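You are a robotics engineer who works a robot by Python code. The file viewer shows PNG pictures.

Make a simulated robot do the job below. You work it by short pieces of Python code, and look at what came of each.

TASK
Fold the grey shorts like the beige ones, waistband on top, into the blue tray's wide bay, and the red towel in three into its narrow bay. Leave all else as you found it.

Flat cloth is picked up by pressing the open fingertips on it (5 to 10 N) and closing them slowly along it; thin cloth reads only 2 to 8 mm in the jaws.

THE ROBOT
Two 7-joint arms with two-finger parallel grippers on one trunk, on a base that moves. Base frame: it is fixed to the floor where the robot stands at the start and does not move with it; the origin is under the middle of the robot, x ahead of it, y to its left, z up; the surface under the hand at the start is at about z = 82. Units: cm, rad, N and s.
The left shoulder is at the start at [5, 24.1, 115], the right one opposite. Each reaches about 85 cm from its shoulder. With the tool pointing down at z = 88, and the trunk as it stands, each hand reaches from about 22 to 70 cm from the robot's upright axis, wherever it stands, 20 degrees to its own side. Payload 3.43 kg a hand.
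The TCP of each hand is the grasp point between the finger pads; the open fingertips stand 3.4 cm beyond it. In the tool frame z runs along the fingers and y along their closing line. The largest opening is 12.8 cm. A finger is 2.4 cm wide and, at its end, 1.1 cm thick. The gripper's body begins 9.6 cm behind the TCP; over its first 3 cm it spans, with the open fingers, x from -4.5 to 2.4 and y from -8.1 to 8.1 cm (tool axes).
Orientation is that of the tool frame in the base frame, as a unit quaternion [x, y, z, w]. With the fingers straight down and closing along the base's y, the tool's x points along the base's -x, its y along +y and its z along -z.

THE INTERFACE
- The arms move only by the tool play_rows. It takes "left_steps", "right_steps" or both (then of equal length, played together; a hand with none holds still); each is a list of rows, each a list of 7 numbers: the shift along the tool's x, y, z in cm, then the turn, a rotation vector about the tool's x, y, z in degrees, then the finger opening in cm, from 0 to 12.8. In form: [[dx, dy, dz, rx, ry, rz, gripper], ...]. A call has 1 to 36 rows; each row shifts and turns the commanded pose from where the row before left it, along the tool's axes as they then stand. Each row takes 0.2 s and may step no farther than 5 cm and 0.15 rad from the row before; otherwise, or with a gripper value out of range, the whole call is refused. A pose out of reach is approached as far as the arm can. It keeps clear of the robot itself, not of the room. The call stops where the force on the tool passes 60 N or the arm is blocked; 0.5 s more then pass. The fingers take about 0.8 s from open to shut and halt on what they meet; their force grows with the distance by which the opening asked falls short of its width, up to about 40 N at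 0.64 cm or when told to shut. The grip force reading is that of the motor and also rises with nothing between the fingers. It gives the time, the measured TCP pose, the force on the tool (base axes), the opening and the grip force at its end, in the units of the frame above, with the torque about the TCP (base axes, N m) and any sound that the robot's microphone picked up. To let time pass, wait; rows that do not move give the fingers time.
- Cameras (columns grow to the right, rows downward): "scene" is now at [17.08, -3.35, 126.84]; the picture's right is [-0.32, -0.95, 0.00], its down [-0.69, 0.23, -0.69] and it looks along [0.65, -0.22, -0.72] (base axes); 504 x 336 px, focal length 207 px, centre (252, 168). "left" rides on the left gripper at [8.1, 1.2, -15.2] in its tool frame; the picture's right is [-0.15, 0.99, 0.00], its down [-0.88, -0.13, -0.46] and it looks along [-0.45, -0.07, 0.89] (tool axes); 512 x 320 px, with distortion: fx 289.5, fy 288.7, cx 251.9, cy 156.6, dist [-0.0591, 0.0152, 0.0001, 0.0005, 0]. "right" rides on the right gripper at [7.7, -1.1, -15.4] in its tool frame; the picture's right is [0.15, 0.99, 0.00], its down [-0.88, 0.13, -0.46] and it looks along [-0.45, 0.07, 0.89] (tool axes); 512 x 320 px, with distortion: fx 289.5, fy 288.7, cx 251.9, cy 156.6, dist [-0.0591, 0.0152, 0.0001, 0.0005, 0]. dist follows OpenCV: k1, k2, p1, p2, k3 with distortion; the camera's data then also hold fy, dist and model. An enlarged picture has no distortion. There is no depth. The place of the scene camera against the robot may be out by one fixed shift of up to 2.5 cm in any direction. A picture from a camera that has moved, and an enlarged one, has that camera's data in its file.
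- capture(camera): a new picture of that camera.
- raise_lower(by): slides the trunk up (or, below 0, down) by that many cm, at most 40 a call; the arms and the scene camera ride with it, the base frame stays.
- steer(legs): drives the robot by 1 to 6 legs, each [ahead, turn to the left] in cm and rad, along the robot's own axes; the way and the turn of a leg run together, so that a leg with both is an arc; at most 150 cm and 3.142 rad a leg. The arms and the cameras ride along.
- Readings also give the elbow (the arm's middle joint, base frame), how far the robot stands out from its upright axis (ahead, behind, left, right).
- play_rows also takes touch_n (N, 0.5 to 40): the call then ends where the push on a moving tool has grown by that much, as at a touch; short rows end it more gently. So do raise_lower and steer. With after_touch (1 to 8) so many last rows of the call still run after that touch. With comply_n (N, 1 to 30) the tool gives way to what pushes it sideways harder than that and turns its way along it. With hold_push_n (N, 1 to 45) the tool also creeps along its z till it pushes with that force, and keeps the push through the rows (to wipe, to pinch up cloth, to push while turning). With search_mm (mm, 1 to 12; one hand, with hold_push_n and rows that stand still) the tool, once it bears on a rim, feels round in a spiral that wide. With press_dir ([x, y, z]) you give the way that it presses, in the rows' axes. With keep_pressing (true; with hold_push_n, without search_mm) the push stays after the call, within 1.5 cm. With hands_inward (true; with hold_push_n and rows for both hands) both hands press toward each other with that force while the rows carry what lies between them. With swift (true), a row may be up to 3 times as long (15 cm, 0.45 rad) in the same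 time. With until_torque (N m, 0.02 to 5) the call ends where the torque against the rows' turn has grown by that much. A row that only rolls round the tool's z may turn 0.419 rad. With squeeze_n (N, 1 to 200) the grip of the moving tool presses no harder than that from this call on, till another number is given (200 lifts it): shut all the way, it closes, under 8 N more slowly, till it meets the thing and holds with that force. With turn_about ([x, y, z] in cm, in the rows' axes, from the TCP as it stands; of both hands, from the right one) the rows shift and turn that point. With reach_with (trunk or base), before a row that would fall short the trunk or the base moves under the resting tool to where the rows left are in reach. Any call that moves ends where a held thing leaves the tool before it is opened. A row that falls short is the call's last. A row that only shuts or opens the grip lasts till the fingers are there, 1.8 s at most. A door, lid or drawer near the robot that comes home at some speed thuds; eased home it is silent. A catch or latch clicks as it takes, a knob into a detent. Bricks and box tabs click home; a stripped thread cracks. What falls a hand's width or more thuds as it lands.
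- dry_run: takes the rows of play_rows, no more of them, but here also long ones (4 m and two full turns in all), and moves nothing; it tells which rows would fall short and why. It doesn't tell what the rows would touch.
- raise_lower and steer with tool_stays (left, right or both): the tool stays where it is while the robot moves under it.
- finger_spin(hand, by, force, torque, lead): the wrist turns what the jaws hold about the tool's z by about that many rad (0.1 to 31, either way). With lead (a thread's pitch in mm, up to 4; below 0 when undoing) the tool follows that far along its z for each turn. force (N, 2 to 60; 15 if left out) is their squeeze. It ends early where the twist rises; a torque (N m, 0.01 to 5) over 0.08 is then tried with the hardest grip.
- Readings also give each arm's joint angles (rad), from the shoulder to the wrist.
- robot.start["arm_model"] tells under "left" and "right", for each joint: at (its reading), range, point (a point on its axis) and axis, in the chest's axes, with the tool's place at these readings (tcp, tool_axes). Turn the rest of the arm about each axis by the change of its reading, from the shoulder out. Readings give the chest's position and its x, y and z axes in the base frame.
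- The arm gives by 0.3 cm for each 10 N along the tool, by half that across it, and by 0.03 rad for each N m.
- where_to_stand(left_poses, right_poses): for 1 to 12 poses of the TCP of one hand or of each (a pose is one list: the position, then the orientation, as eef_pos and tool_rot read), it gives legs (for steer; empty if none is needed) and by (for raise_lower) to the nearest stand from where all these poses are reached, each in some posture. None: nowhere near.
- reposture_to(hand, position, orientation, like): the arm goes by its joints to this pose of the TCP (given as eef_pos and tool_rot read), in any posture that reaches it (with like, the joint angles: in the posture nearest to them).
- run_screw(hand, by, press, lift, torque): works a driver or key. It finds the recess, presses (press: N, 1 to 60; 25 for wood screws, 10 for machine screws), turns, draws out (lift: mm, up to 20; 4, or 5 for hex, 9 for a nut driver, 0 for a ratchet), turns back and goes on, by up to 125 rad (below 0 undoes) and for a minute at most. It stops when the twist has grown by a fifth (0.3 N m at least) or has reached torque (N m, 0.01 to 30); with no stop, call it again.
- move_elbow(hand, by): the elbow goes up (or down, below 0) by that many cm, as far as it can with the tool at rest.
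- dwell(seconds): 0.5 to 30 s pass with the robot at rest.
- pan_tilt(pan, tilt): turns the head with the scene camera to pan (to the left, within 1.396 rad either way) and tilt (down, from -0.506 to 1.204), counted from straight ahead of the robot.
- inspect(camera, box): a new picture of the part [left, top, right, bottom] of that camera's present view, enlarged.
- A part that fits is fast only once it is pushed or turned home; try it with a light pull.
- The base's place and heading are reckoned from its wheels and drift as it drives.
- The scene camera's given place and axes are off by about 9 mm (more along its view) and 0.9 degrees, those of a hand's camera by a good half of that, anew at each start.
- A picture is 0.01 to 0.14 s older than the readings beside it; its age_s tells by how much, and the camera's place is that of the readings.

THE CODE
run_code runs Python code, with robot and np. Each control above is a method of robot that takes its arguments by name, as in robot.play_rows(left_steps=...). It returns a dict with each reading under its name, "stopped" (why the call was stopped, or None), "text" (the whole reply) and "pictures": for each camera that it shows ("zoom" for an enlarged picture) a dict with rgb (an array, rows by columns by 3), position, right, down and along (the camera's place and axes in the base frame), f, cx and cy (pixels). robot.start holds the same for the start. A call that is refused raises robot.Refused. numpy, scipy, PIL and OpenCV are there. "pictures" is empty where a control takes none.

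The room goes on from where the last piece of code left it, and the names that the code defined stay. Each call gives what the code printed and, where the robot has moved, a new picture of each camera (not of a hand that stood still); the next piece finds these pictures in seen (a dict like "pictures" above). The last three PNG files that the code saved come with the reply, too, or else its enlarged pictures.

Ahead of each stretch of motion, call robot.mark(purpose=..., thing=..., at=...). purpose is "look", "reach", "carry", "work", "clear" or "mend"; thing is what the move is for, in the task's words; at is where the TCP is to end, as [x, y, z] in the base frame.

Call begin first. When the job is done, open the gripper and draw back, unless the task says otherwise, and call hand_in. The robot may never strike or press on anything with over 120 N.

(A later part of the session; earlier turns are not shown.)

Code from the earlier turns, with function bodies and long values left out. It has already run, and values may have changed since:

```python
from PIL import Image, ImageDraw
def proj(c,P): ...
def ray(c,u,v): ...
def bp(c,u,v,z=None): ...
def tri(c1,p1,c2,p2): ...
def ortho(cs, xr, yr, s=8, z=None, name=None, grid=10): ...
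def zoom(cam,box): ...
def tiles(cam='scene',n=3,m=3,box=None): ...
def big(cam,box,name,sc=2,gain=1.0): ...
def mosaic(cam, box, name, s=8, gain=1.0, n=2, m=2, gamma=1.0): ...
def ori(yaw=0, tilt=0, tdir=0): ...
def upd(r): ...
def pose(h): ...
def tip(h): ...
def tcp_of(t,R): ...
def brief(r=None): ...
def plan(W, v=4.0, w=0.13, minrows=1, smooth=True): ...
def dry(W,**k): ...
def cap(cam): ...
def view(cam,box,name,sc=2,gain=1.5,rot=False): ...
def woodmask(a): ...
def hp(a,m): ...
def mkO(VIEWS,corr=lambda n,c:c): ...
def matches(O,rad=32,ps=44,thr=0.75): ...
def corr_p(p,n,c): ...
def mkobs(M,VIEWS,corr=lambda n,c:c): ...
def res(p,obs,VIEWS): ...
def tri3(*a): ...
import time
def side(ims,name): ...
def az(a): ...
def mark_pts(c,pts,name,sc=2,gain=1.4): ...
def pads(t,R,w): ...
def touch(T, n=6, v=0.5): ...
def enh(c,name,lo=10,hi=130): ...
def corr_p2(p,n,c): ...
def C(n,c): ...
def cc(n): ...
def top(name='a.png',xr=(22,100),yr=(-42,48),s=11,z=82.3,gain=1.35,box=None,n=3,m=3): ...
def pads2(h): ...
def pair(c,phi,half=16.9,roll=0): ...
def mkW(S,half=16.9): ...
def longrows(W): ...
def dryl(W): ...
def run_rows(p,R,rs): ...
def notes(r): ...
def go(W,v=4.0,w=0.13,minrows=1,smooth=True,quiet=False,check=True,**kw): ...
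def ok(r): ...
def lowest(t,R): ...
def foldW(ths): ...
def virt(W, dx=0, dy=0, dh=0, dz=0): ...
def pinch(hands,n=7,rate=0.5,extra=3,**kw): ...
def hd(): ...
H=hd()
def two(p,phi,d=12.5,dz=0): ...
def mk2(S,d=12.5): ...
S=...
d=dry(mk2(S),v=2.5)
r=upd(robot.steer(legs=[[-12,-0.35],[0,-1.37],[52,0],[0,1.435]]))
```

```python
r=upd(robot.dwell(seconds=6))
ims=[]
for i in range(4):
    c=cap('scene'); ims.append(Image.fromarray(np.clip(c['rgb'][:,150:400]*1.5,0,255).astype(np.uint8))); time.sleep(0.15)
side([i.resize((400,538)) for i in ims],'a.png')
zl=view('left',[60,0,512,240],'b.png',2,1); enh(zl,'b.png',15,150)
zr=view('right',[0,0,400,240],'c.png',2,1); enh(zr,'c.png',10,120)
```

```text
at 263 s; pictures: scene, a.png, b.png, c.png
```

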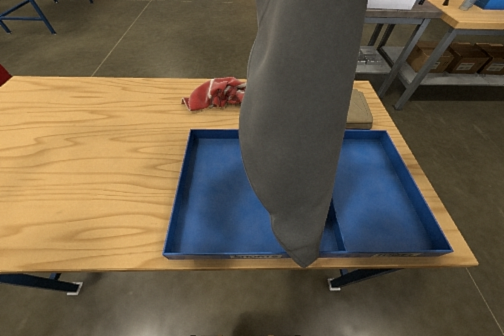

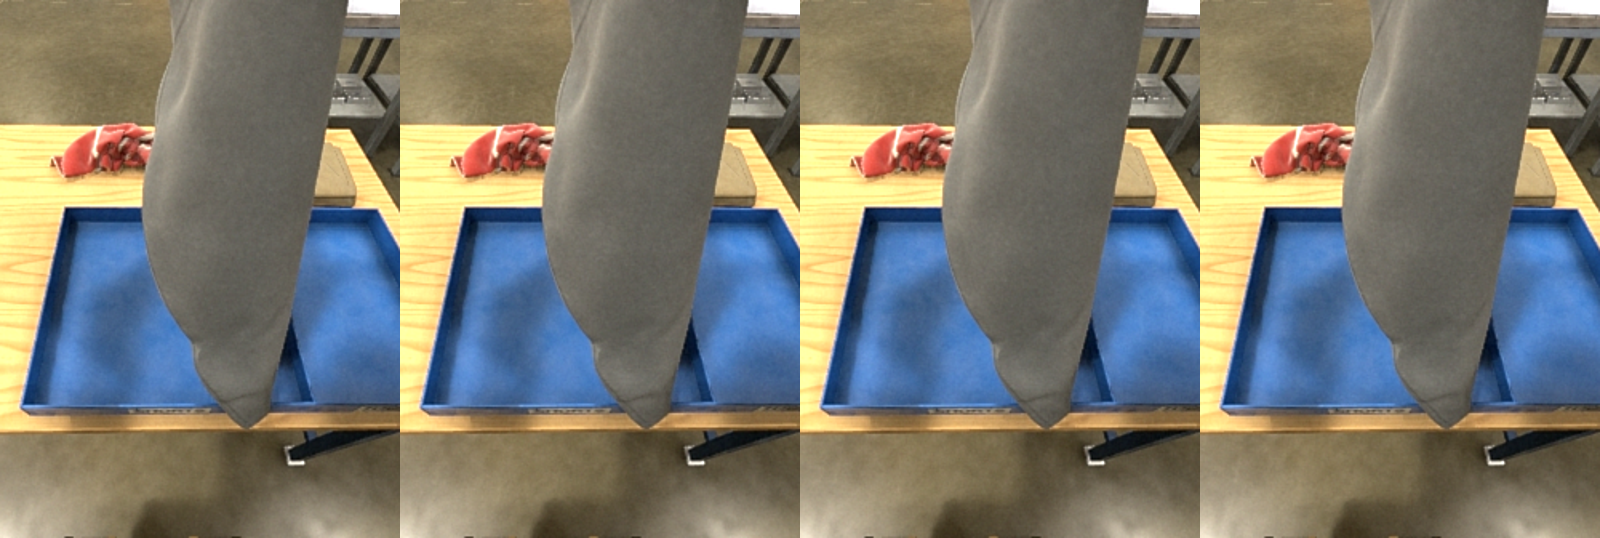

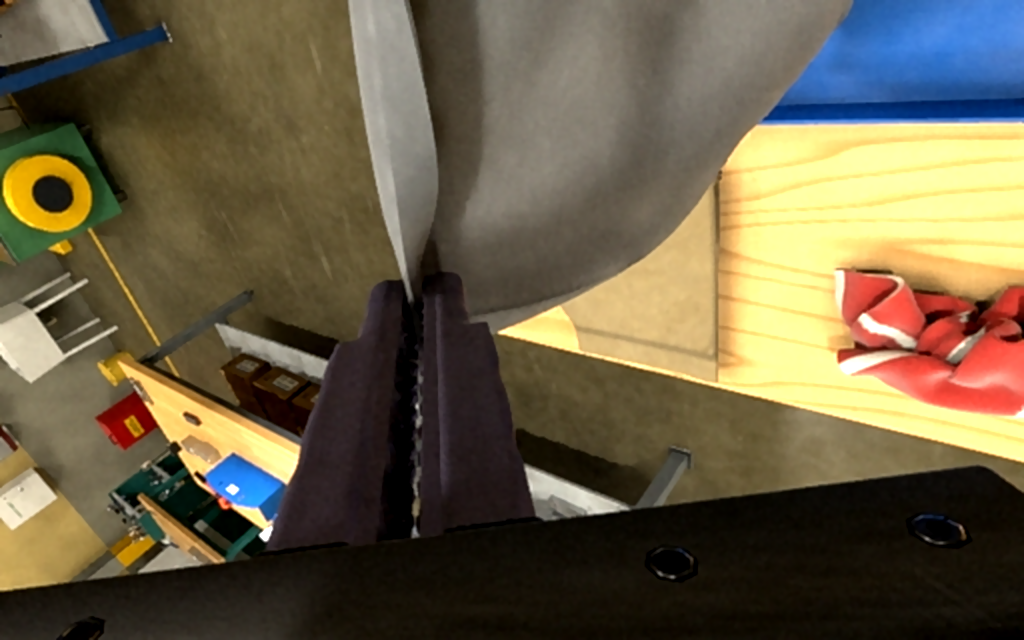

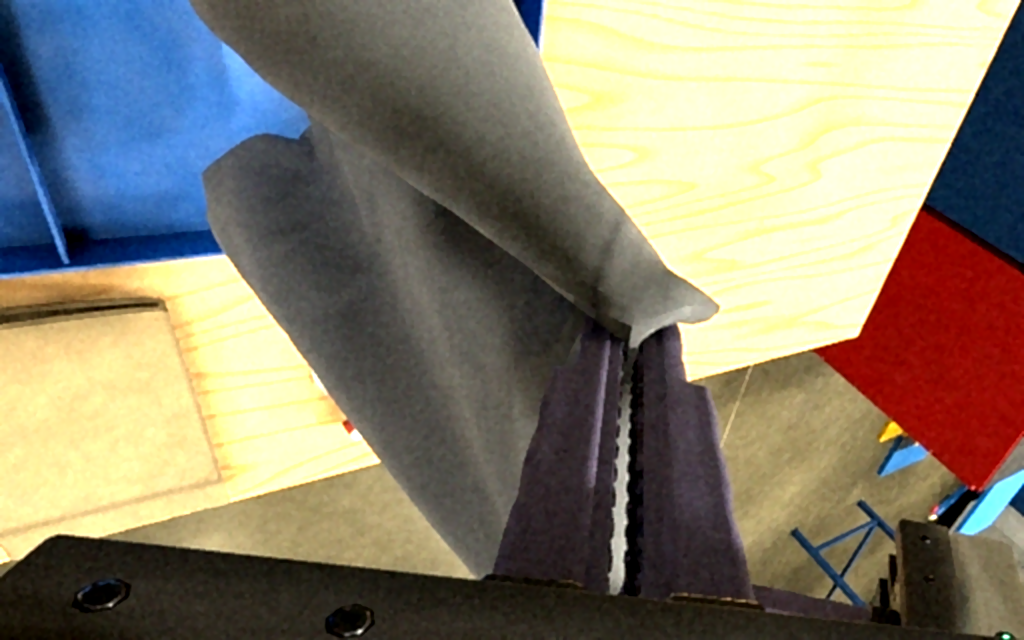

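```python
robot.mark(purpose='look',thing='grey shorts',at=[41,-63,138])
r=upd(robot.pan_tilt(pan=-0.1,tilt=0.5))
zs=view('scene',[150,0,400,336],'a.png',3,1); enh(zs,'a.png',15,150)
zl=view('left',[150,0,330,150],'b.png',2,1); enh(zl,'b.png',15,150)
```

```text
at 265 s; pictures: scene, a.png, b.png
```

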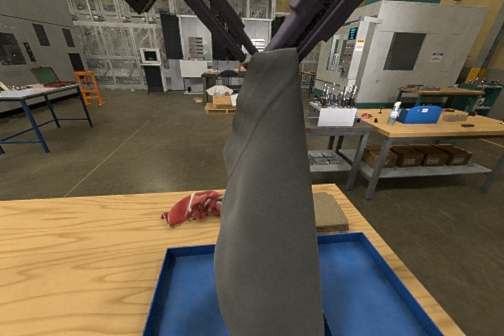

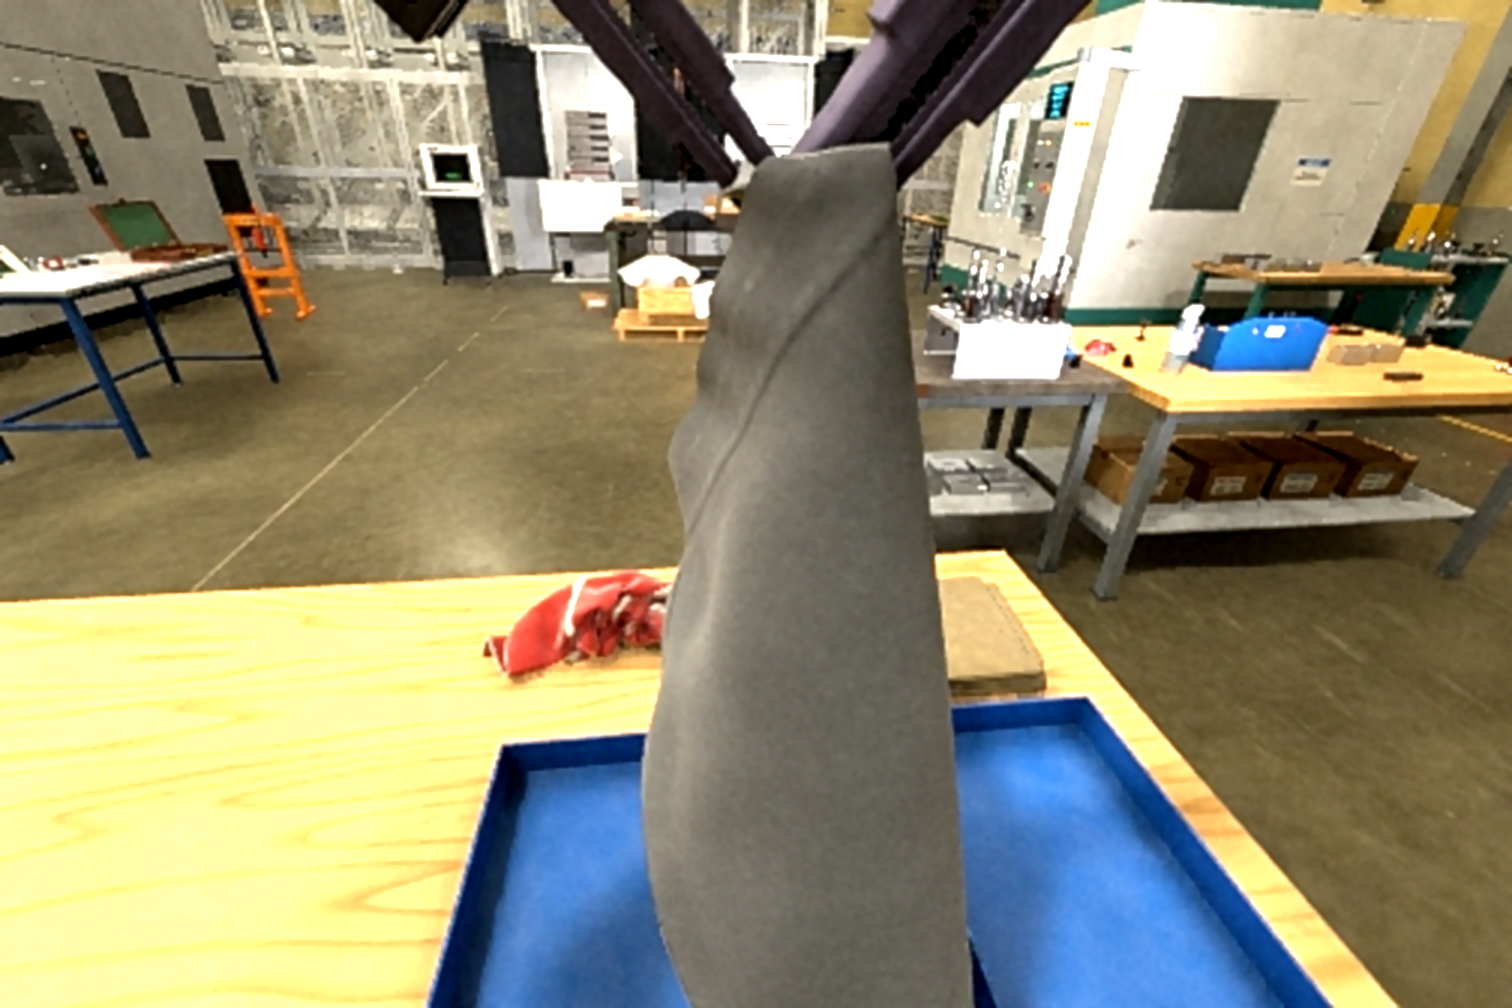

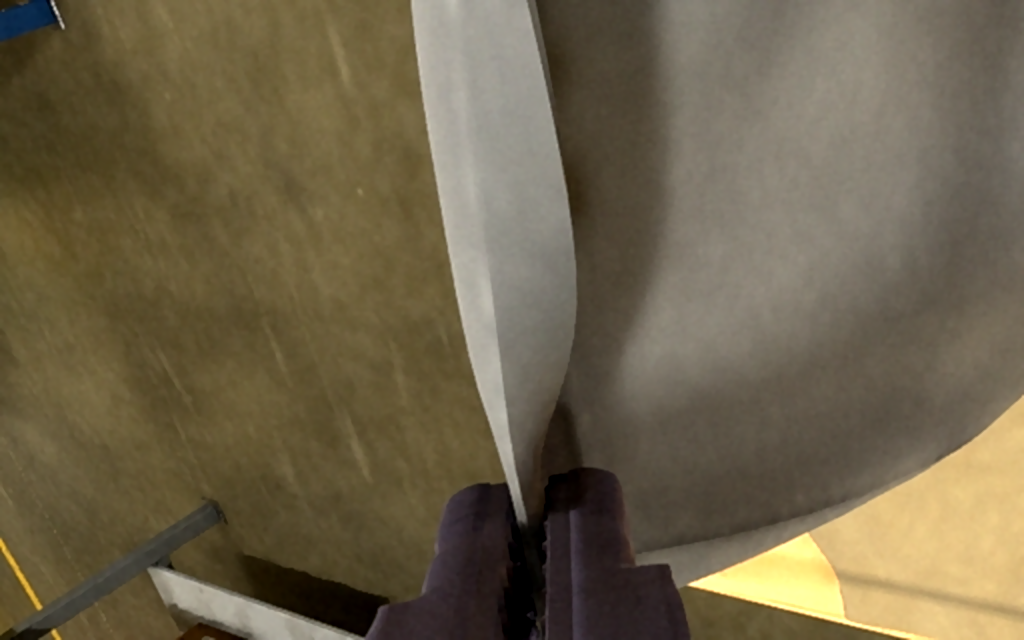

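```python
robot.mark(purpose='mend',thing='grey shorts: back to the free table to refold',at=[58,-6,146])
H=hd()
W={'left':[(tip('left')+[-1,2,8],ori(H,52,H-70))],'right':[(tip('right')+[-1,2,8],ori(H,48,H+68))]}
r=go(W,v=2.5)
if ok(r):
    r=upd(robot.steer(legs=[[0,1.64],[53.5,0],[0,-1.571],[6,0]])); brief(r)
    r=upd(robot.pan_tilt(pan=0.0,tilt=0.6))
```

```text
t 265.9 stopped: None base [1.53, -53.12, -0.068] chest [1.82, -53.47, 122.05]
  left tip [ 53.  -60.1 143.6] z [ 0.22 -0.76 -0.61] y [ 0.17  0.65 -0.74] F [-0.1, -0.3, 0.2] w 0.44 gf 31.6 q [2.17, 0.34, -1.22, 1.02, 2.11, -1.43, 0.99]
  right tip [ 40.5 -59.2 143.4] z [ 0.32  0.67 -0.67] y [-0.07  0.72  0.69] F [-1.3, 1.5, 0.8] w 0.36 gf 39.6 q [2.24, 0.62, -1.1, 1.49, -0.97, 1.54, -1.86]
  > left joints allow a turn about the tool's z of: [4.014, -2.269]
  > right joints allow a turn about the tool's z of: [5.411, -1.222]
t 278.3 stopped: None base [6.77, 0.15, 0.016] chest [6.68, -0.14, 121.99]
  left tip [ 58.3  -2.7 143.5] z [ 0.28 -0.74 -0.61] y [ 0.11  0.66 -0.74] F [-1.6, -0.7, 1.1] w 0.44 gf 31.6 q [2.18, 0.34, -1.24, 1.02, 2.14, -1.42, 0.98]
  right tip [ 45.7  -2.8 143.5] z [ 0.27  0.69 -0.67] y [-0.13  0.71  0.69] F [1.0, -0.2, 0.6] w 0.36 gf 39.9 q [2.24, 0.62, -1.1, 1.48, -0.97, 1.54, -1.87]
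at 280 s; pictures: scene, right, left
```

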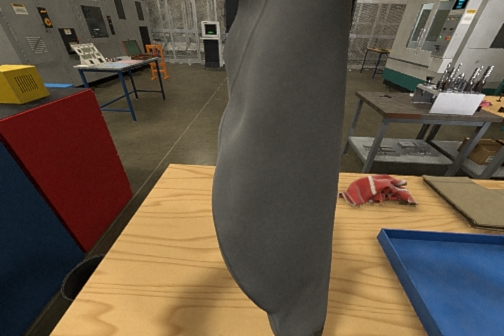

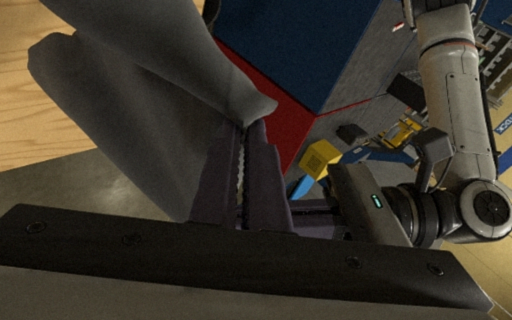

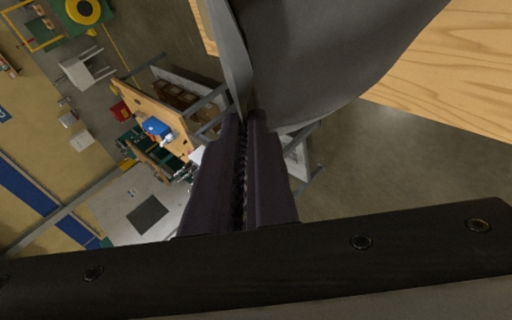

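```python
W={'right':[((46.5,-5,138),ori(1,48,69),3),((47,-13,134),ori(10,52,66),4),((46,-19,121),ori(35,62,62),6),((46,-18,108),ori(58,70,60),6.5)],
   'left':[((58.3,-2,144),ori(5,50,-65)),((58.5,1,145),ori(20,47,-55)),((59,4,146.5),ori(42,43,-42)),((59,6,147),ori(60,40,-30))]}
d=dry(W,v=3)
if 'every row' in d['text']:
    robot.mark(purpose='mend',thing='grey shorts: take the other waistband corner',at=[45,-21,109])
    r=go({'right':[((47.5,-3,139.5),None,0)]},v=2,quiet=True)
    r=go({'right':[(None,None,2.5)]},minrows=4,quiet=True)
    W={h:ws[1:] for h,ws in W.items()}
    r=go(W,v=3)
    zs=view('scene',[140,0,360,320],'a.png',2.8,1); enh(zs,'a.png',15,140)
```

```text
15 rows: right hand would fall short: row 13, 14, 15 (row 13: joint 7 at its end (1 is at the shoulder); short by 2.8 cm and 0.087 rad; another posture of the arm reaches the last pose; with reach_with the robot looks for a place from which the rows are in reach)
at 284 s; pictures: scene
```

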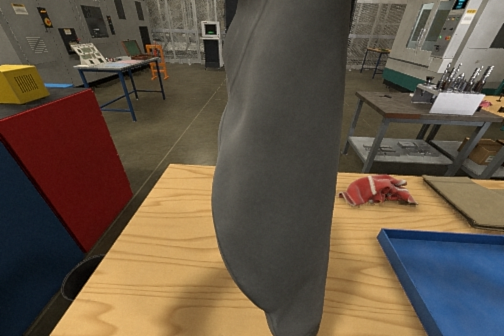

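```python
Lw=[((58.5,1,145),ori(15,47,-55)),((59,4,146.5),ori(35,43,-42)),((59,5,147),ori(50,40,-30)),((59,5,147),ori(50,40,-30))]
for a,tl_ in((60,70),(50,70),(45,65),(55,55),(40,70),(50,60)):
    R_=ori(a,tl_,a); e=np.array([59,5,113.5])-4*az(a)
    W={'right':[((47,-13,134),ori(10,52,66),4),(e-14*R_.apply([0,0,1])+[0,0,3],ori(a-15,tl_-5,a),6),(e-8*R_.apply([0,0,1]),R_,6.5),(e,R_,6.5)],'left':Lw}
    print(a,tl_,end=': '); d=dry(W,v=3)
```

```text
60 70: 16 rows: every row is in reach
50 70: 15 rows: right hand would fall short: row 11 (row 11: joint 4 at its end (1 is at the shoulder); short by 2.0 cm and 0.07 rad; another posture of the arm reaches the last pose; with reach_with the robot looks for a place from which the rows are in reach)
45 65: 15 rows: right hand would fall short: row 11 (row 11: joint 4 at its end (1 is at the shoulder); short by 2.9 cm and 0.105 rad; another posture of the arm reaches the last pose; with reach_with the robot looks for a place from which the rows are in reach)
55 55: 15 rows: every row is in reach
40 70: 15 rows: right hand would fall short: row 9, 10, 11, 12 (row 9: joint 4 at its end (1 is at the shoulder); short by 1.1 cm and 0.052 rad; another posture of the arm reaches the last pose; with reach_with the robot looks for a place from which the rows are in reach)
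50 60: 15 rows: every row is in reach
at 285 s; pictures: scene
```

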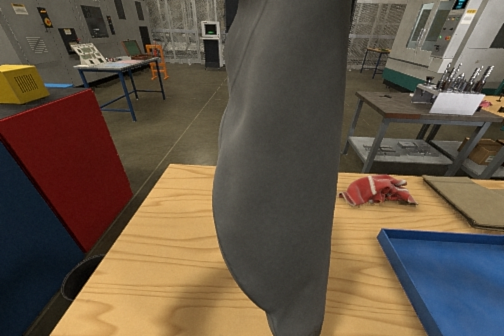

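```python
robot.mark(purpose='mend',thing='grey shorts: take the other waistband corner',at=[50,-12,117])
r=go({'right':[((48,-3.5,138.5),None,0)]},v=2,quiet=True)
if ok(r):
    r=go({'right':[(None,None,2.5)]},minrows=4,quiet=True)
    R_=ori(52,68,60); e=np.array([59,5,113.5])-4*az(60)
    W={'right':[((46,-13,134),ori(10,52,66),4),(e-19*R_.apply([0,0,1])+[1,0,0],ori(40,64,60),6),(e-16*R_.apply([0,0,1])+[1,0,-3],R_,6.5)],
       'left':[((58.5,1,145),ori(15,47,-55)),((59,4,146.5),ori(40,43,-42)),((59,5,147),ori(58,40,-30))]}
    r=go(W,v=2.5,w=0.1)
    zs=view('scene',[140,0,360,320],'a.png',2.8,1); enh(zs,'a.png',15,140)
```

```text
NOT RUN (rows 0..):  right hand would fall short: row 14 (row 14: joint 7 at its end (1 is at the shoulder); short by 1.5 cm and 0.105 rad; another posture of the arm reaches the last pose; with reach_with the robot looks for a place from which the rows are in reach)
at 289 s; pictures: scene, right, a.png
```

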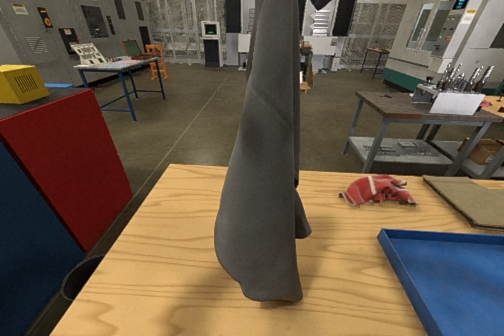

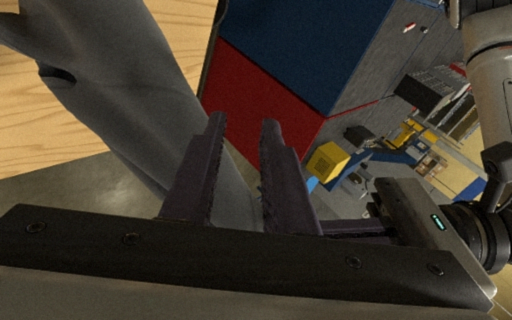

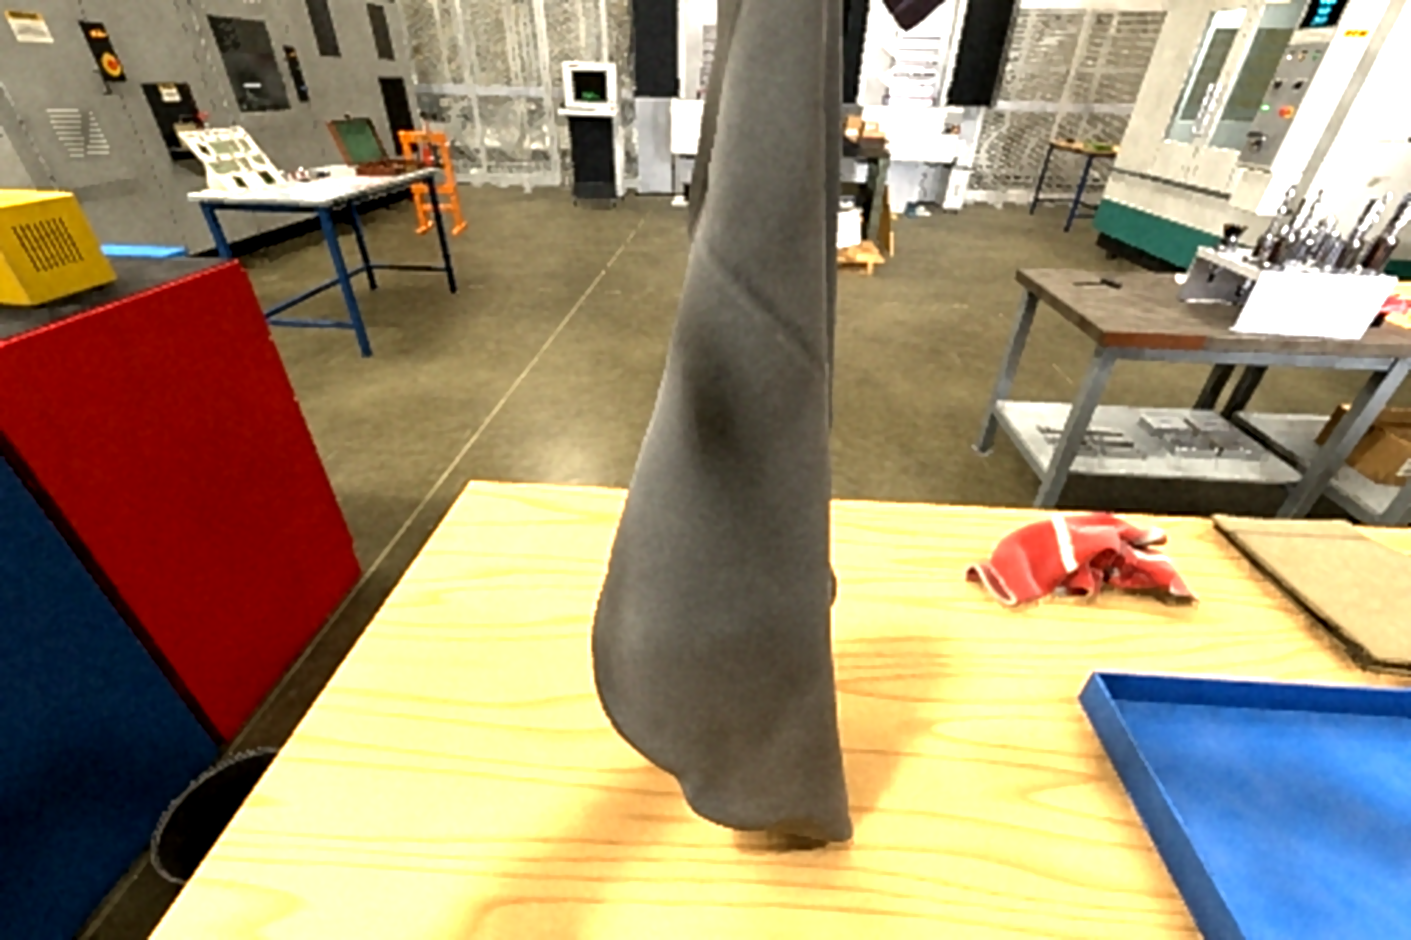

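```python
R_=ori(42,64,60)
W={'right':[((45,-14,134),ori(10,52,66),4),((47,-16,124),ori(30,60,62),6),((49,-14,116),R_,6.5),((49,-14,116),R_,6.5)],
   'left':[((58.5,1,145),ori(-20,47,-55)),((59,4,147),ori(-65,43,-42)),((59,5,148),ori(-115,40,-30)),((59,5,147),ori(-165,40,-30))]}
r=go(W,v=2.5,w=0.11)
if ok(r):
    zs=view('scene',[140,0,360,320],'a.png',2.8,1); enh(zs,'a.png',15,140)
    zr=view('right',[100,0,420,240],'b.png',2.4,1); enh(zr,'b.png',15,140)
```

```text
t 300.6 stopped: None base [6.79, 0.15, 0.016] chest [6.75, -0.13, 121.93]
  left tip [ 59.1   5.  147. ] z [ 0.56 -0.32 -0.77] y [ 0.12 -0.88  0.45] F [-1.4, -0.4, 0.1] w 0.4 gf 30.8 q [2.39, 0.21, -1.24, 0.86, 1.74, -1.76, -2.04]
  right tip [ 48.9 -14.  116. ] z [ 0.44  0.78 -0.44] y [-0.76  0.59  0.28] F [-0.8, -0.1, 1.2] w 6.48 gf 0.1 q [0.39, 1.16, 0.04, 2.33, -1.35, 1.06, -3.01]
  > left joints allow a turn about the tool's z of: [0.873, -5.061]
  > right joints allow a turn about the tool's z of: [6.109, 0.0]
at 303 s; pictures: scene, right, left, a.png, b.png
```

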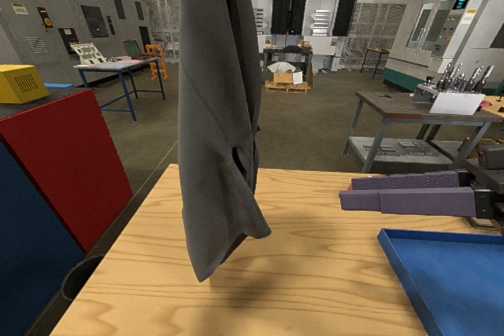

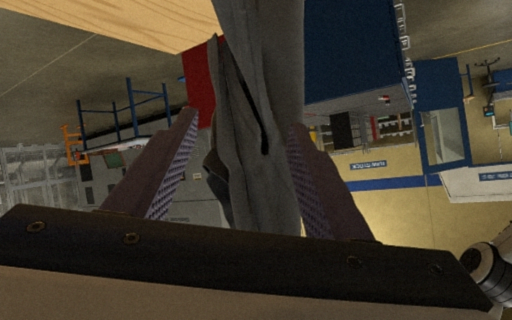

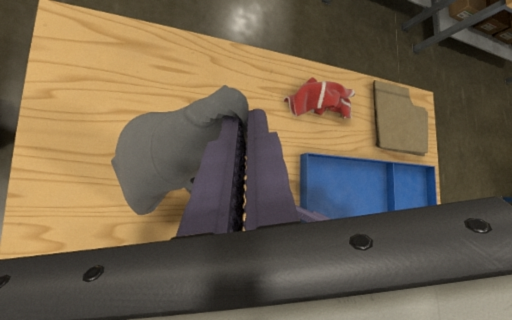

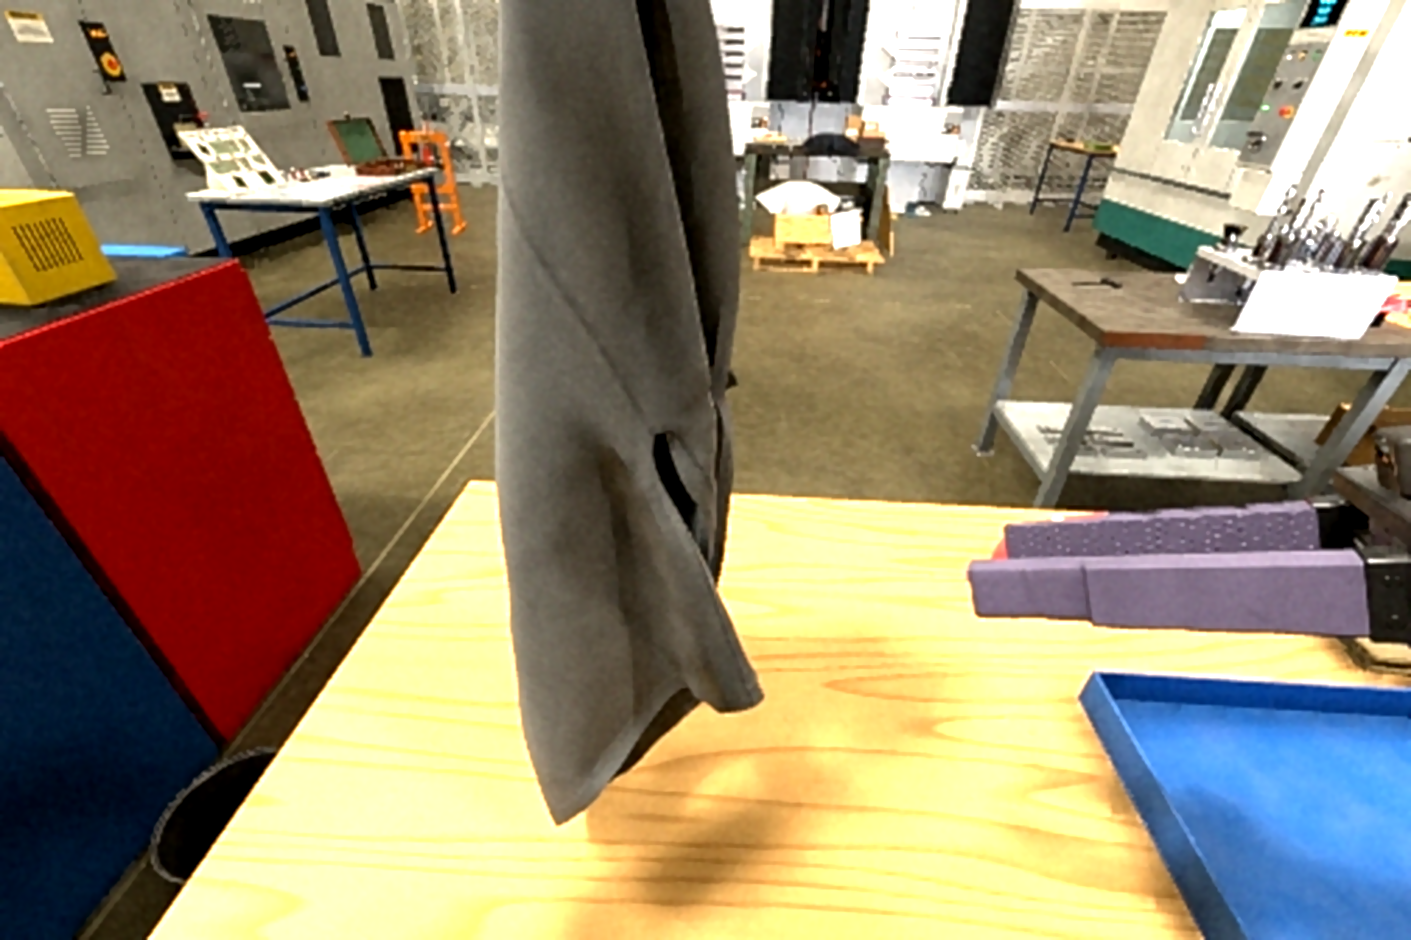

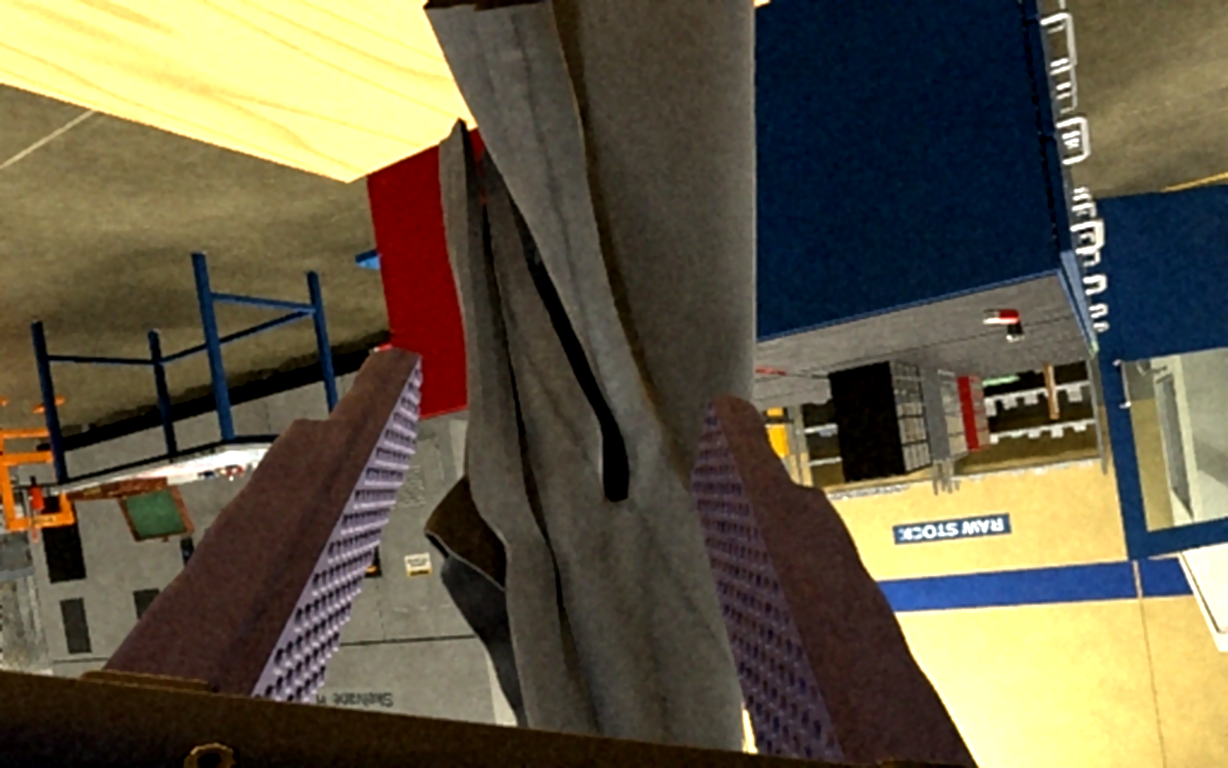

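```python
W={'right':[((52,-20,117),ori(-15,62,78),6.5),((55,-22,117),ori(-78,66,100),6.5)],
   'left':[((55,2,147),ori(-188,36,-35)),((51,-1,147),ori(-210,32,-40))]}
r=go(W,v=2.5,w=0.12)
if ok(r):
    r=upd(robot.dwell(seconds=2))
    zs=view('scene',[170,20,390,320],'a.png',2.8,1); enh(zs,'a.png',15,140)
    zr=view('right',[100,0,420,240],'b.png',2.4,1); enh(zr,'b.png',15,140)
```

```text
t 308.1 stopped: None base [6.79, 0.15, 0.016] chest [6.76, -0.15, 122.03]
  left tip [ 50.9  -1.  147.1] z [ 0.4  -0.34 -0.85] y [-0.52 -0.85  0.1 ] F [-0.2, -0.6, -0.1] w 0.4 gf 30.2 q [2.45, 0.06, -1.15, 0.76, 1.84, -1.92, -2.67]
  right tip [ 54.9 -22.  117. ] z [-0.15  0.9  -0.41] y [0.98 0.19 0.04] F [-1.0, -0.3, 0.7] w 6.48 gf 0.0 q [1.18, 0.9, -0.65, 1.22, -0.84, 1.81, -1.22]
  > left joints allow a turn about the tool's z of: [0.349, -5.76]
  > right joints allow a turn about the tool's z of: [4.538, -1.92]
at 313 s; pictures: scene, right, left, a.png, b.png
```

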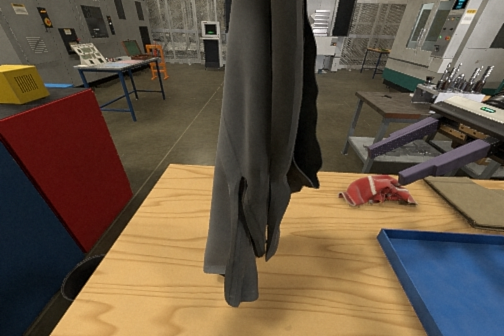

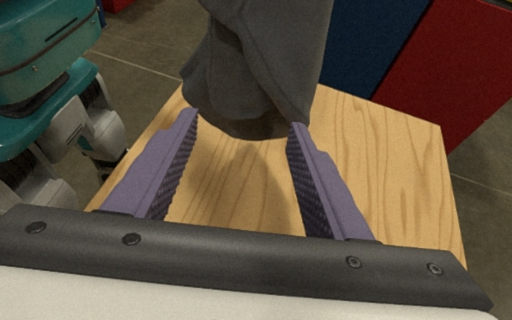

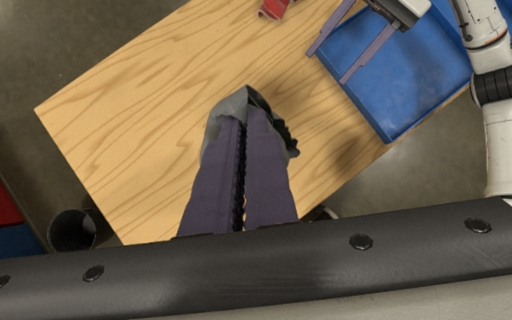

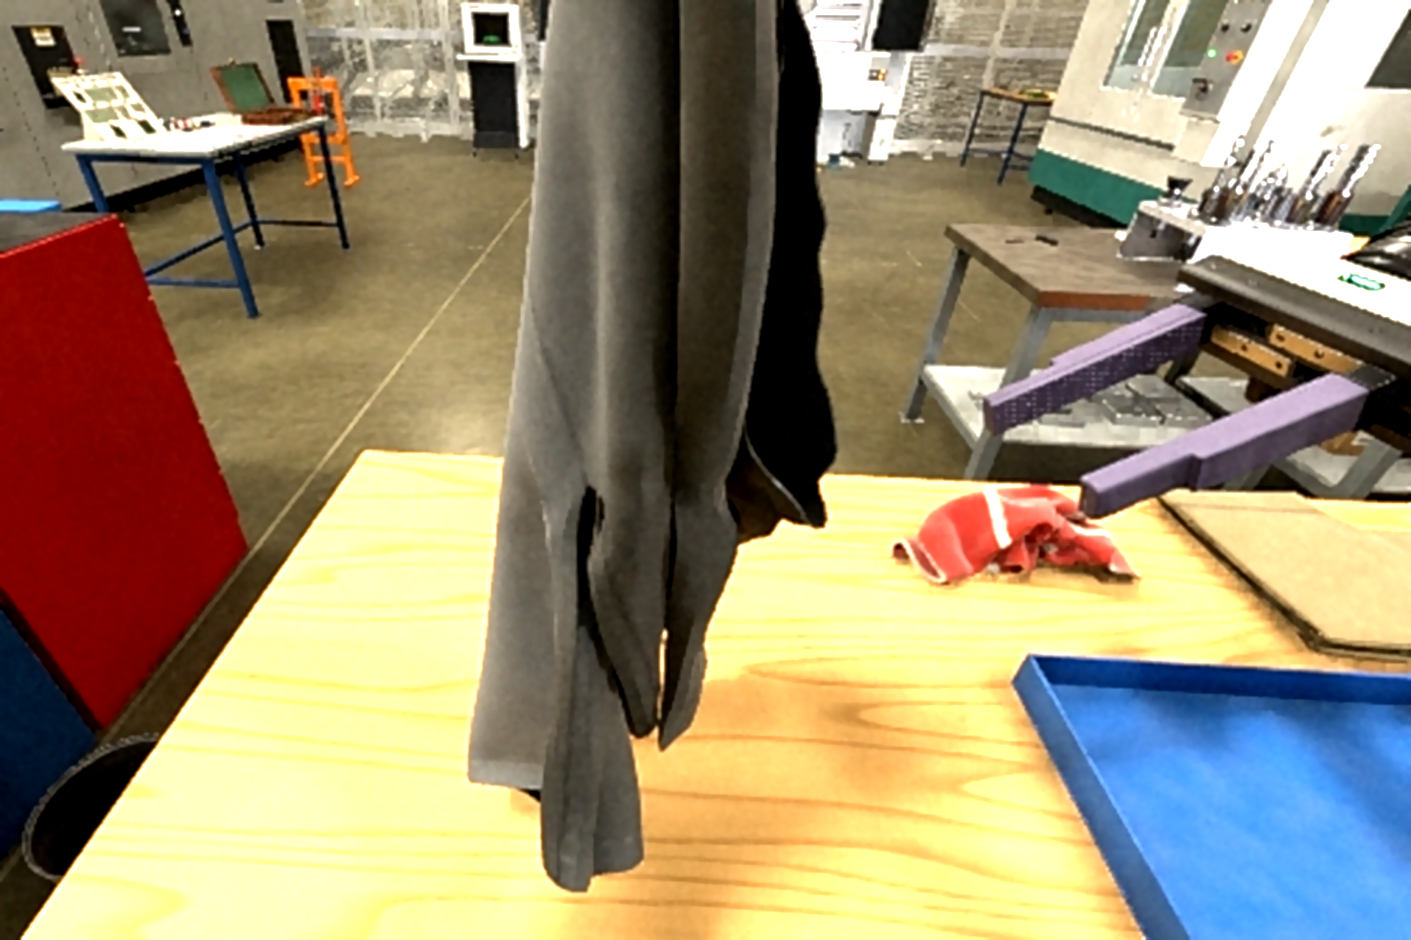

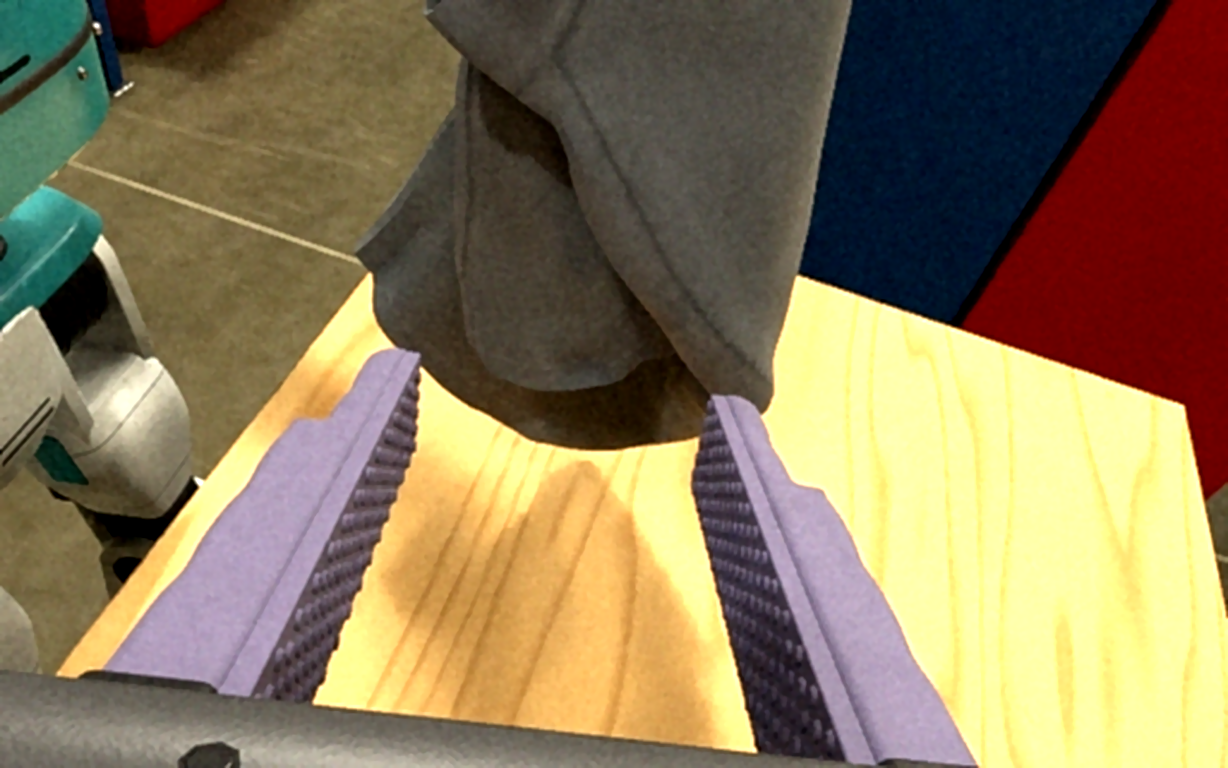

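```python
zs=view('scene',[275,120,335,205],'a.png',2.4,1); 
g=zs['rgb'].astype(float); Image.fromarray(np.clip(255*(g/110)**0.7,0,255).astype(np.uint8)).save('a.png')
zr=view('right',[180,0,300,80],'b.png',2,1); enh(zr,'b.png',15,120)
c1=cc('scene');c2=cc('right')
print(tri3((c1,(318.5,187.5)),(c2,(198,3))))
print(tri3((c1,(292,193)),(c2,(238,19))))
```

```text
(array([ 46.5,  -8.5, 118.7]), [0.05, 0.05])
(array([ 49.5,  -5.5, 116.1]), [0.78, 0.78])
at 315 s; pictures: a.png, b.png
```

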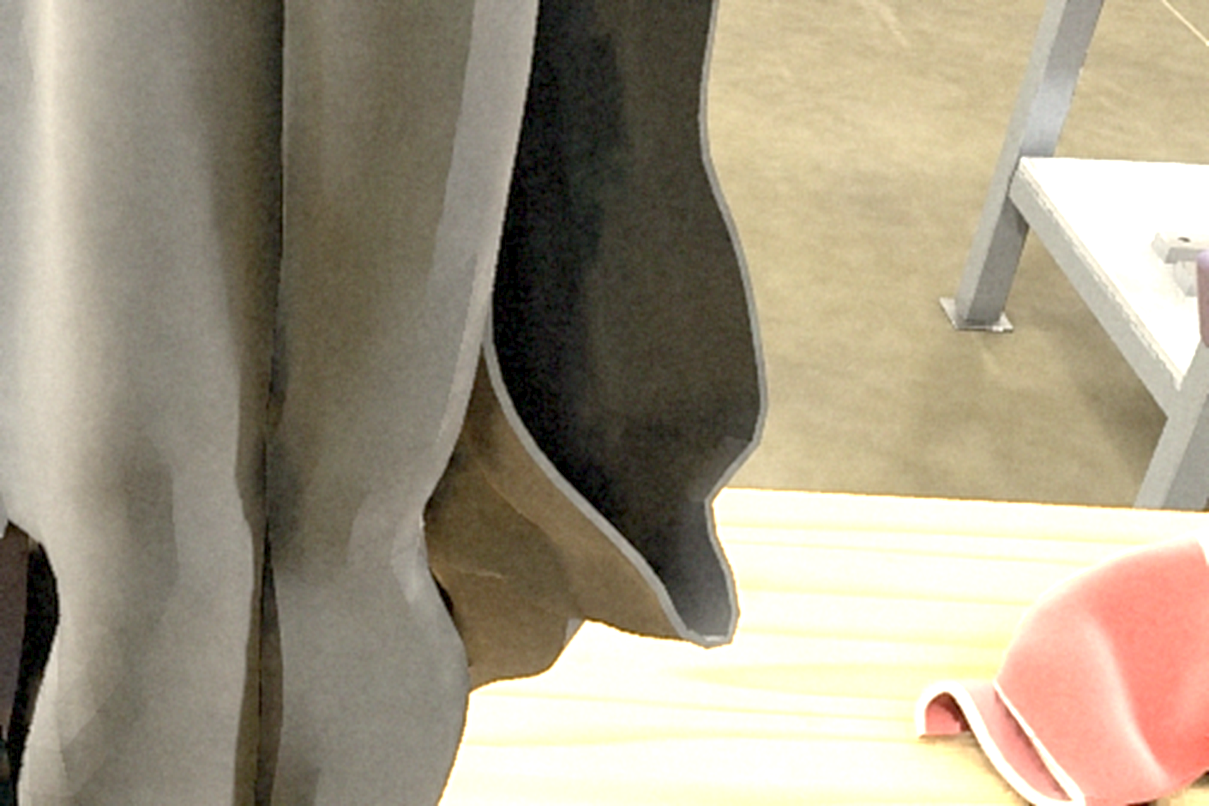

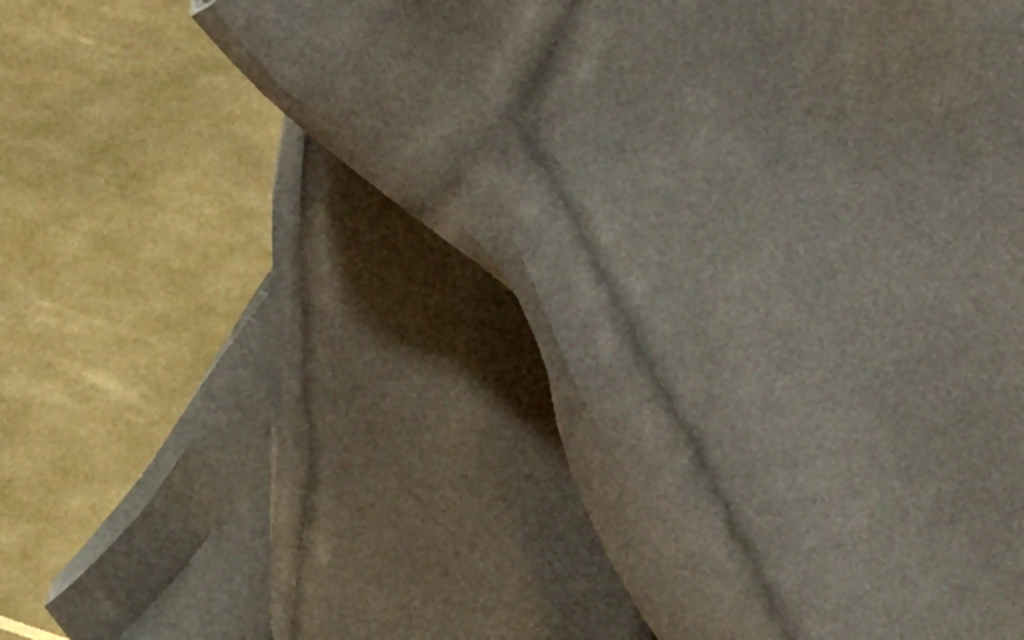

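```python
RRg=ori(-120,66,60)
W={'right':[((50,-15,122.5),RRg,6.5)],'left':[((58,3,147),ori(-198,38,-35))]}
r=go(W,v=1.5,w=0.08)
if ok(r):
    r=upd(robot.dwell(seconds=3))
    zs=view('scene',[220,90,340,210],'a.png',2.4,1); enh(zs,'a.png',10,110)
    zr=view('right',[150,0,370,150],'b.png',2.4,1); enh(zr,'b.png',10,110)
```

```text
t 318.3 stopped: None base [6.79, 0.15, 0.016] chest [6.75, -0.15, 122.03]
  left tip [ 57.9   2.9 147.1] z [ 0.51 -0.35 -0.79] y [-0.36 -0.91  0.18] F [-1.7, -1.3, -0.8] w 0.4 gf 30.9 q [2.38, 0.15, -1.17, 0.79, 1.73, -1.8, -2.6]
  right tip [ 50.  -15.  122.5] z [ 0.46  0.79 -0.4 ] y [ 0.86 -0.5  -0.  ] F [0.9, -0.9, 2.5] w 6.48 gf 0.0 q [1.0, 1.45, -0.53, 2.23, -1.04, 0.86, -0.28]
  > left joints allow a turn about the tool's z of: [0.349, -5.585]
  > right joints allow a turn about the tool's z of: [3.316, -2.793]
at 324 s; pictures: scene, right, left, a.png, b.png
```

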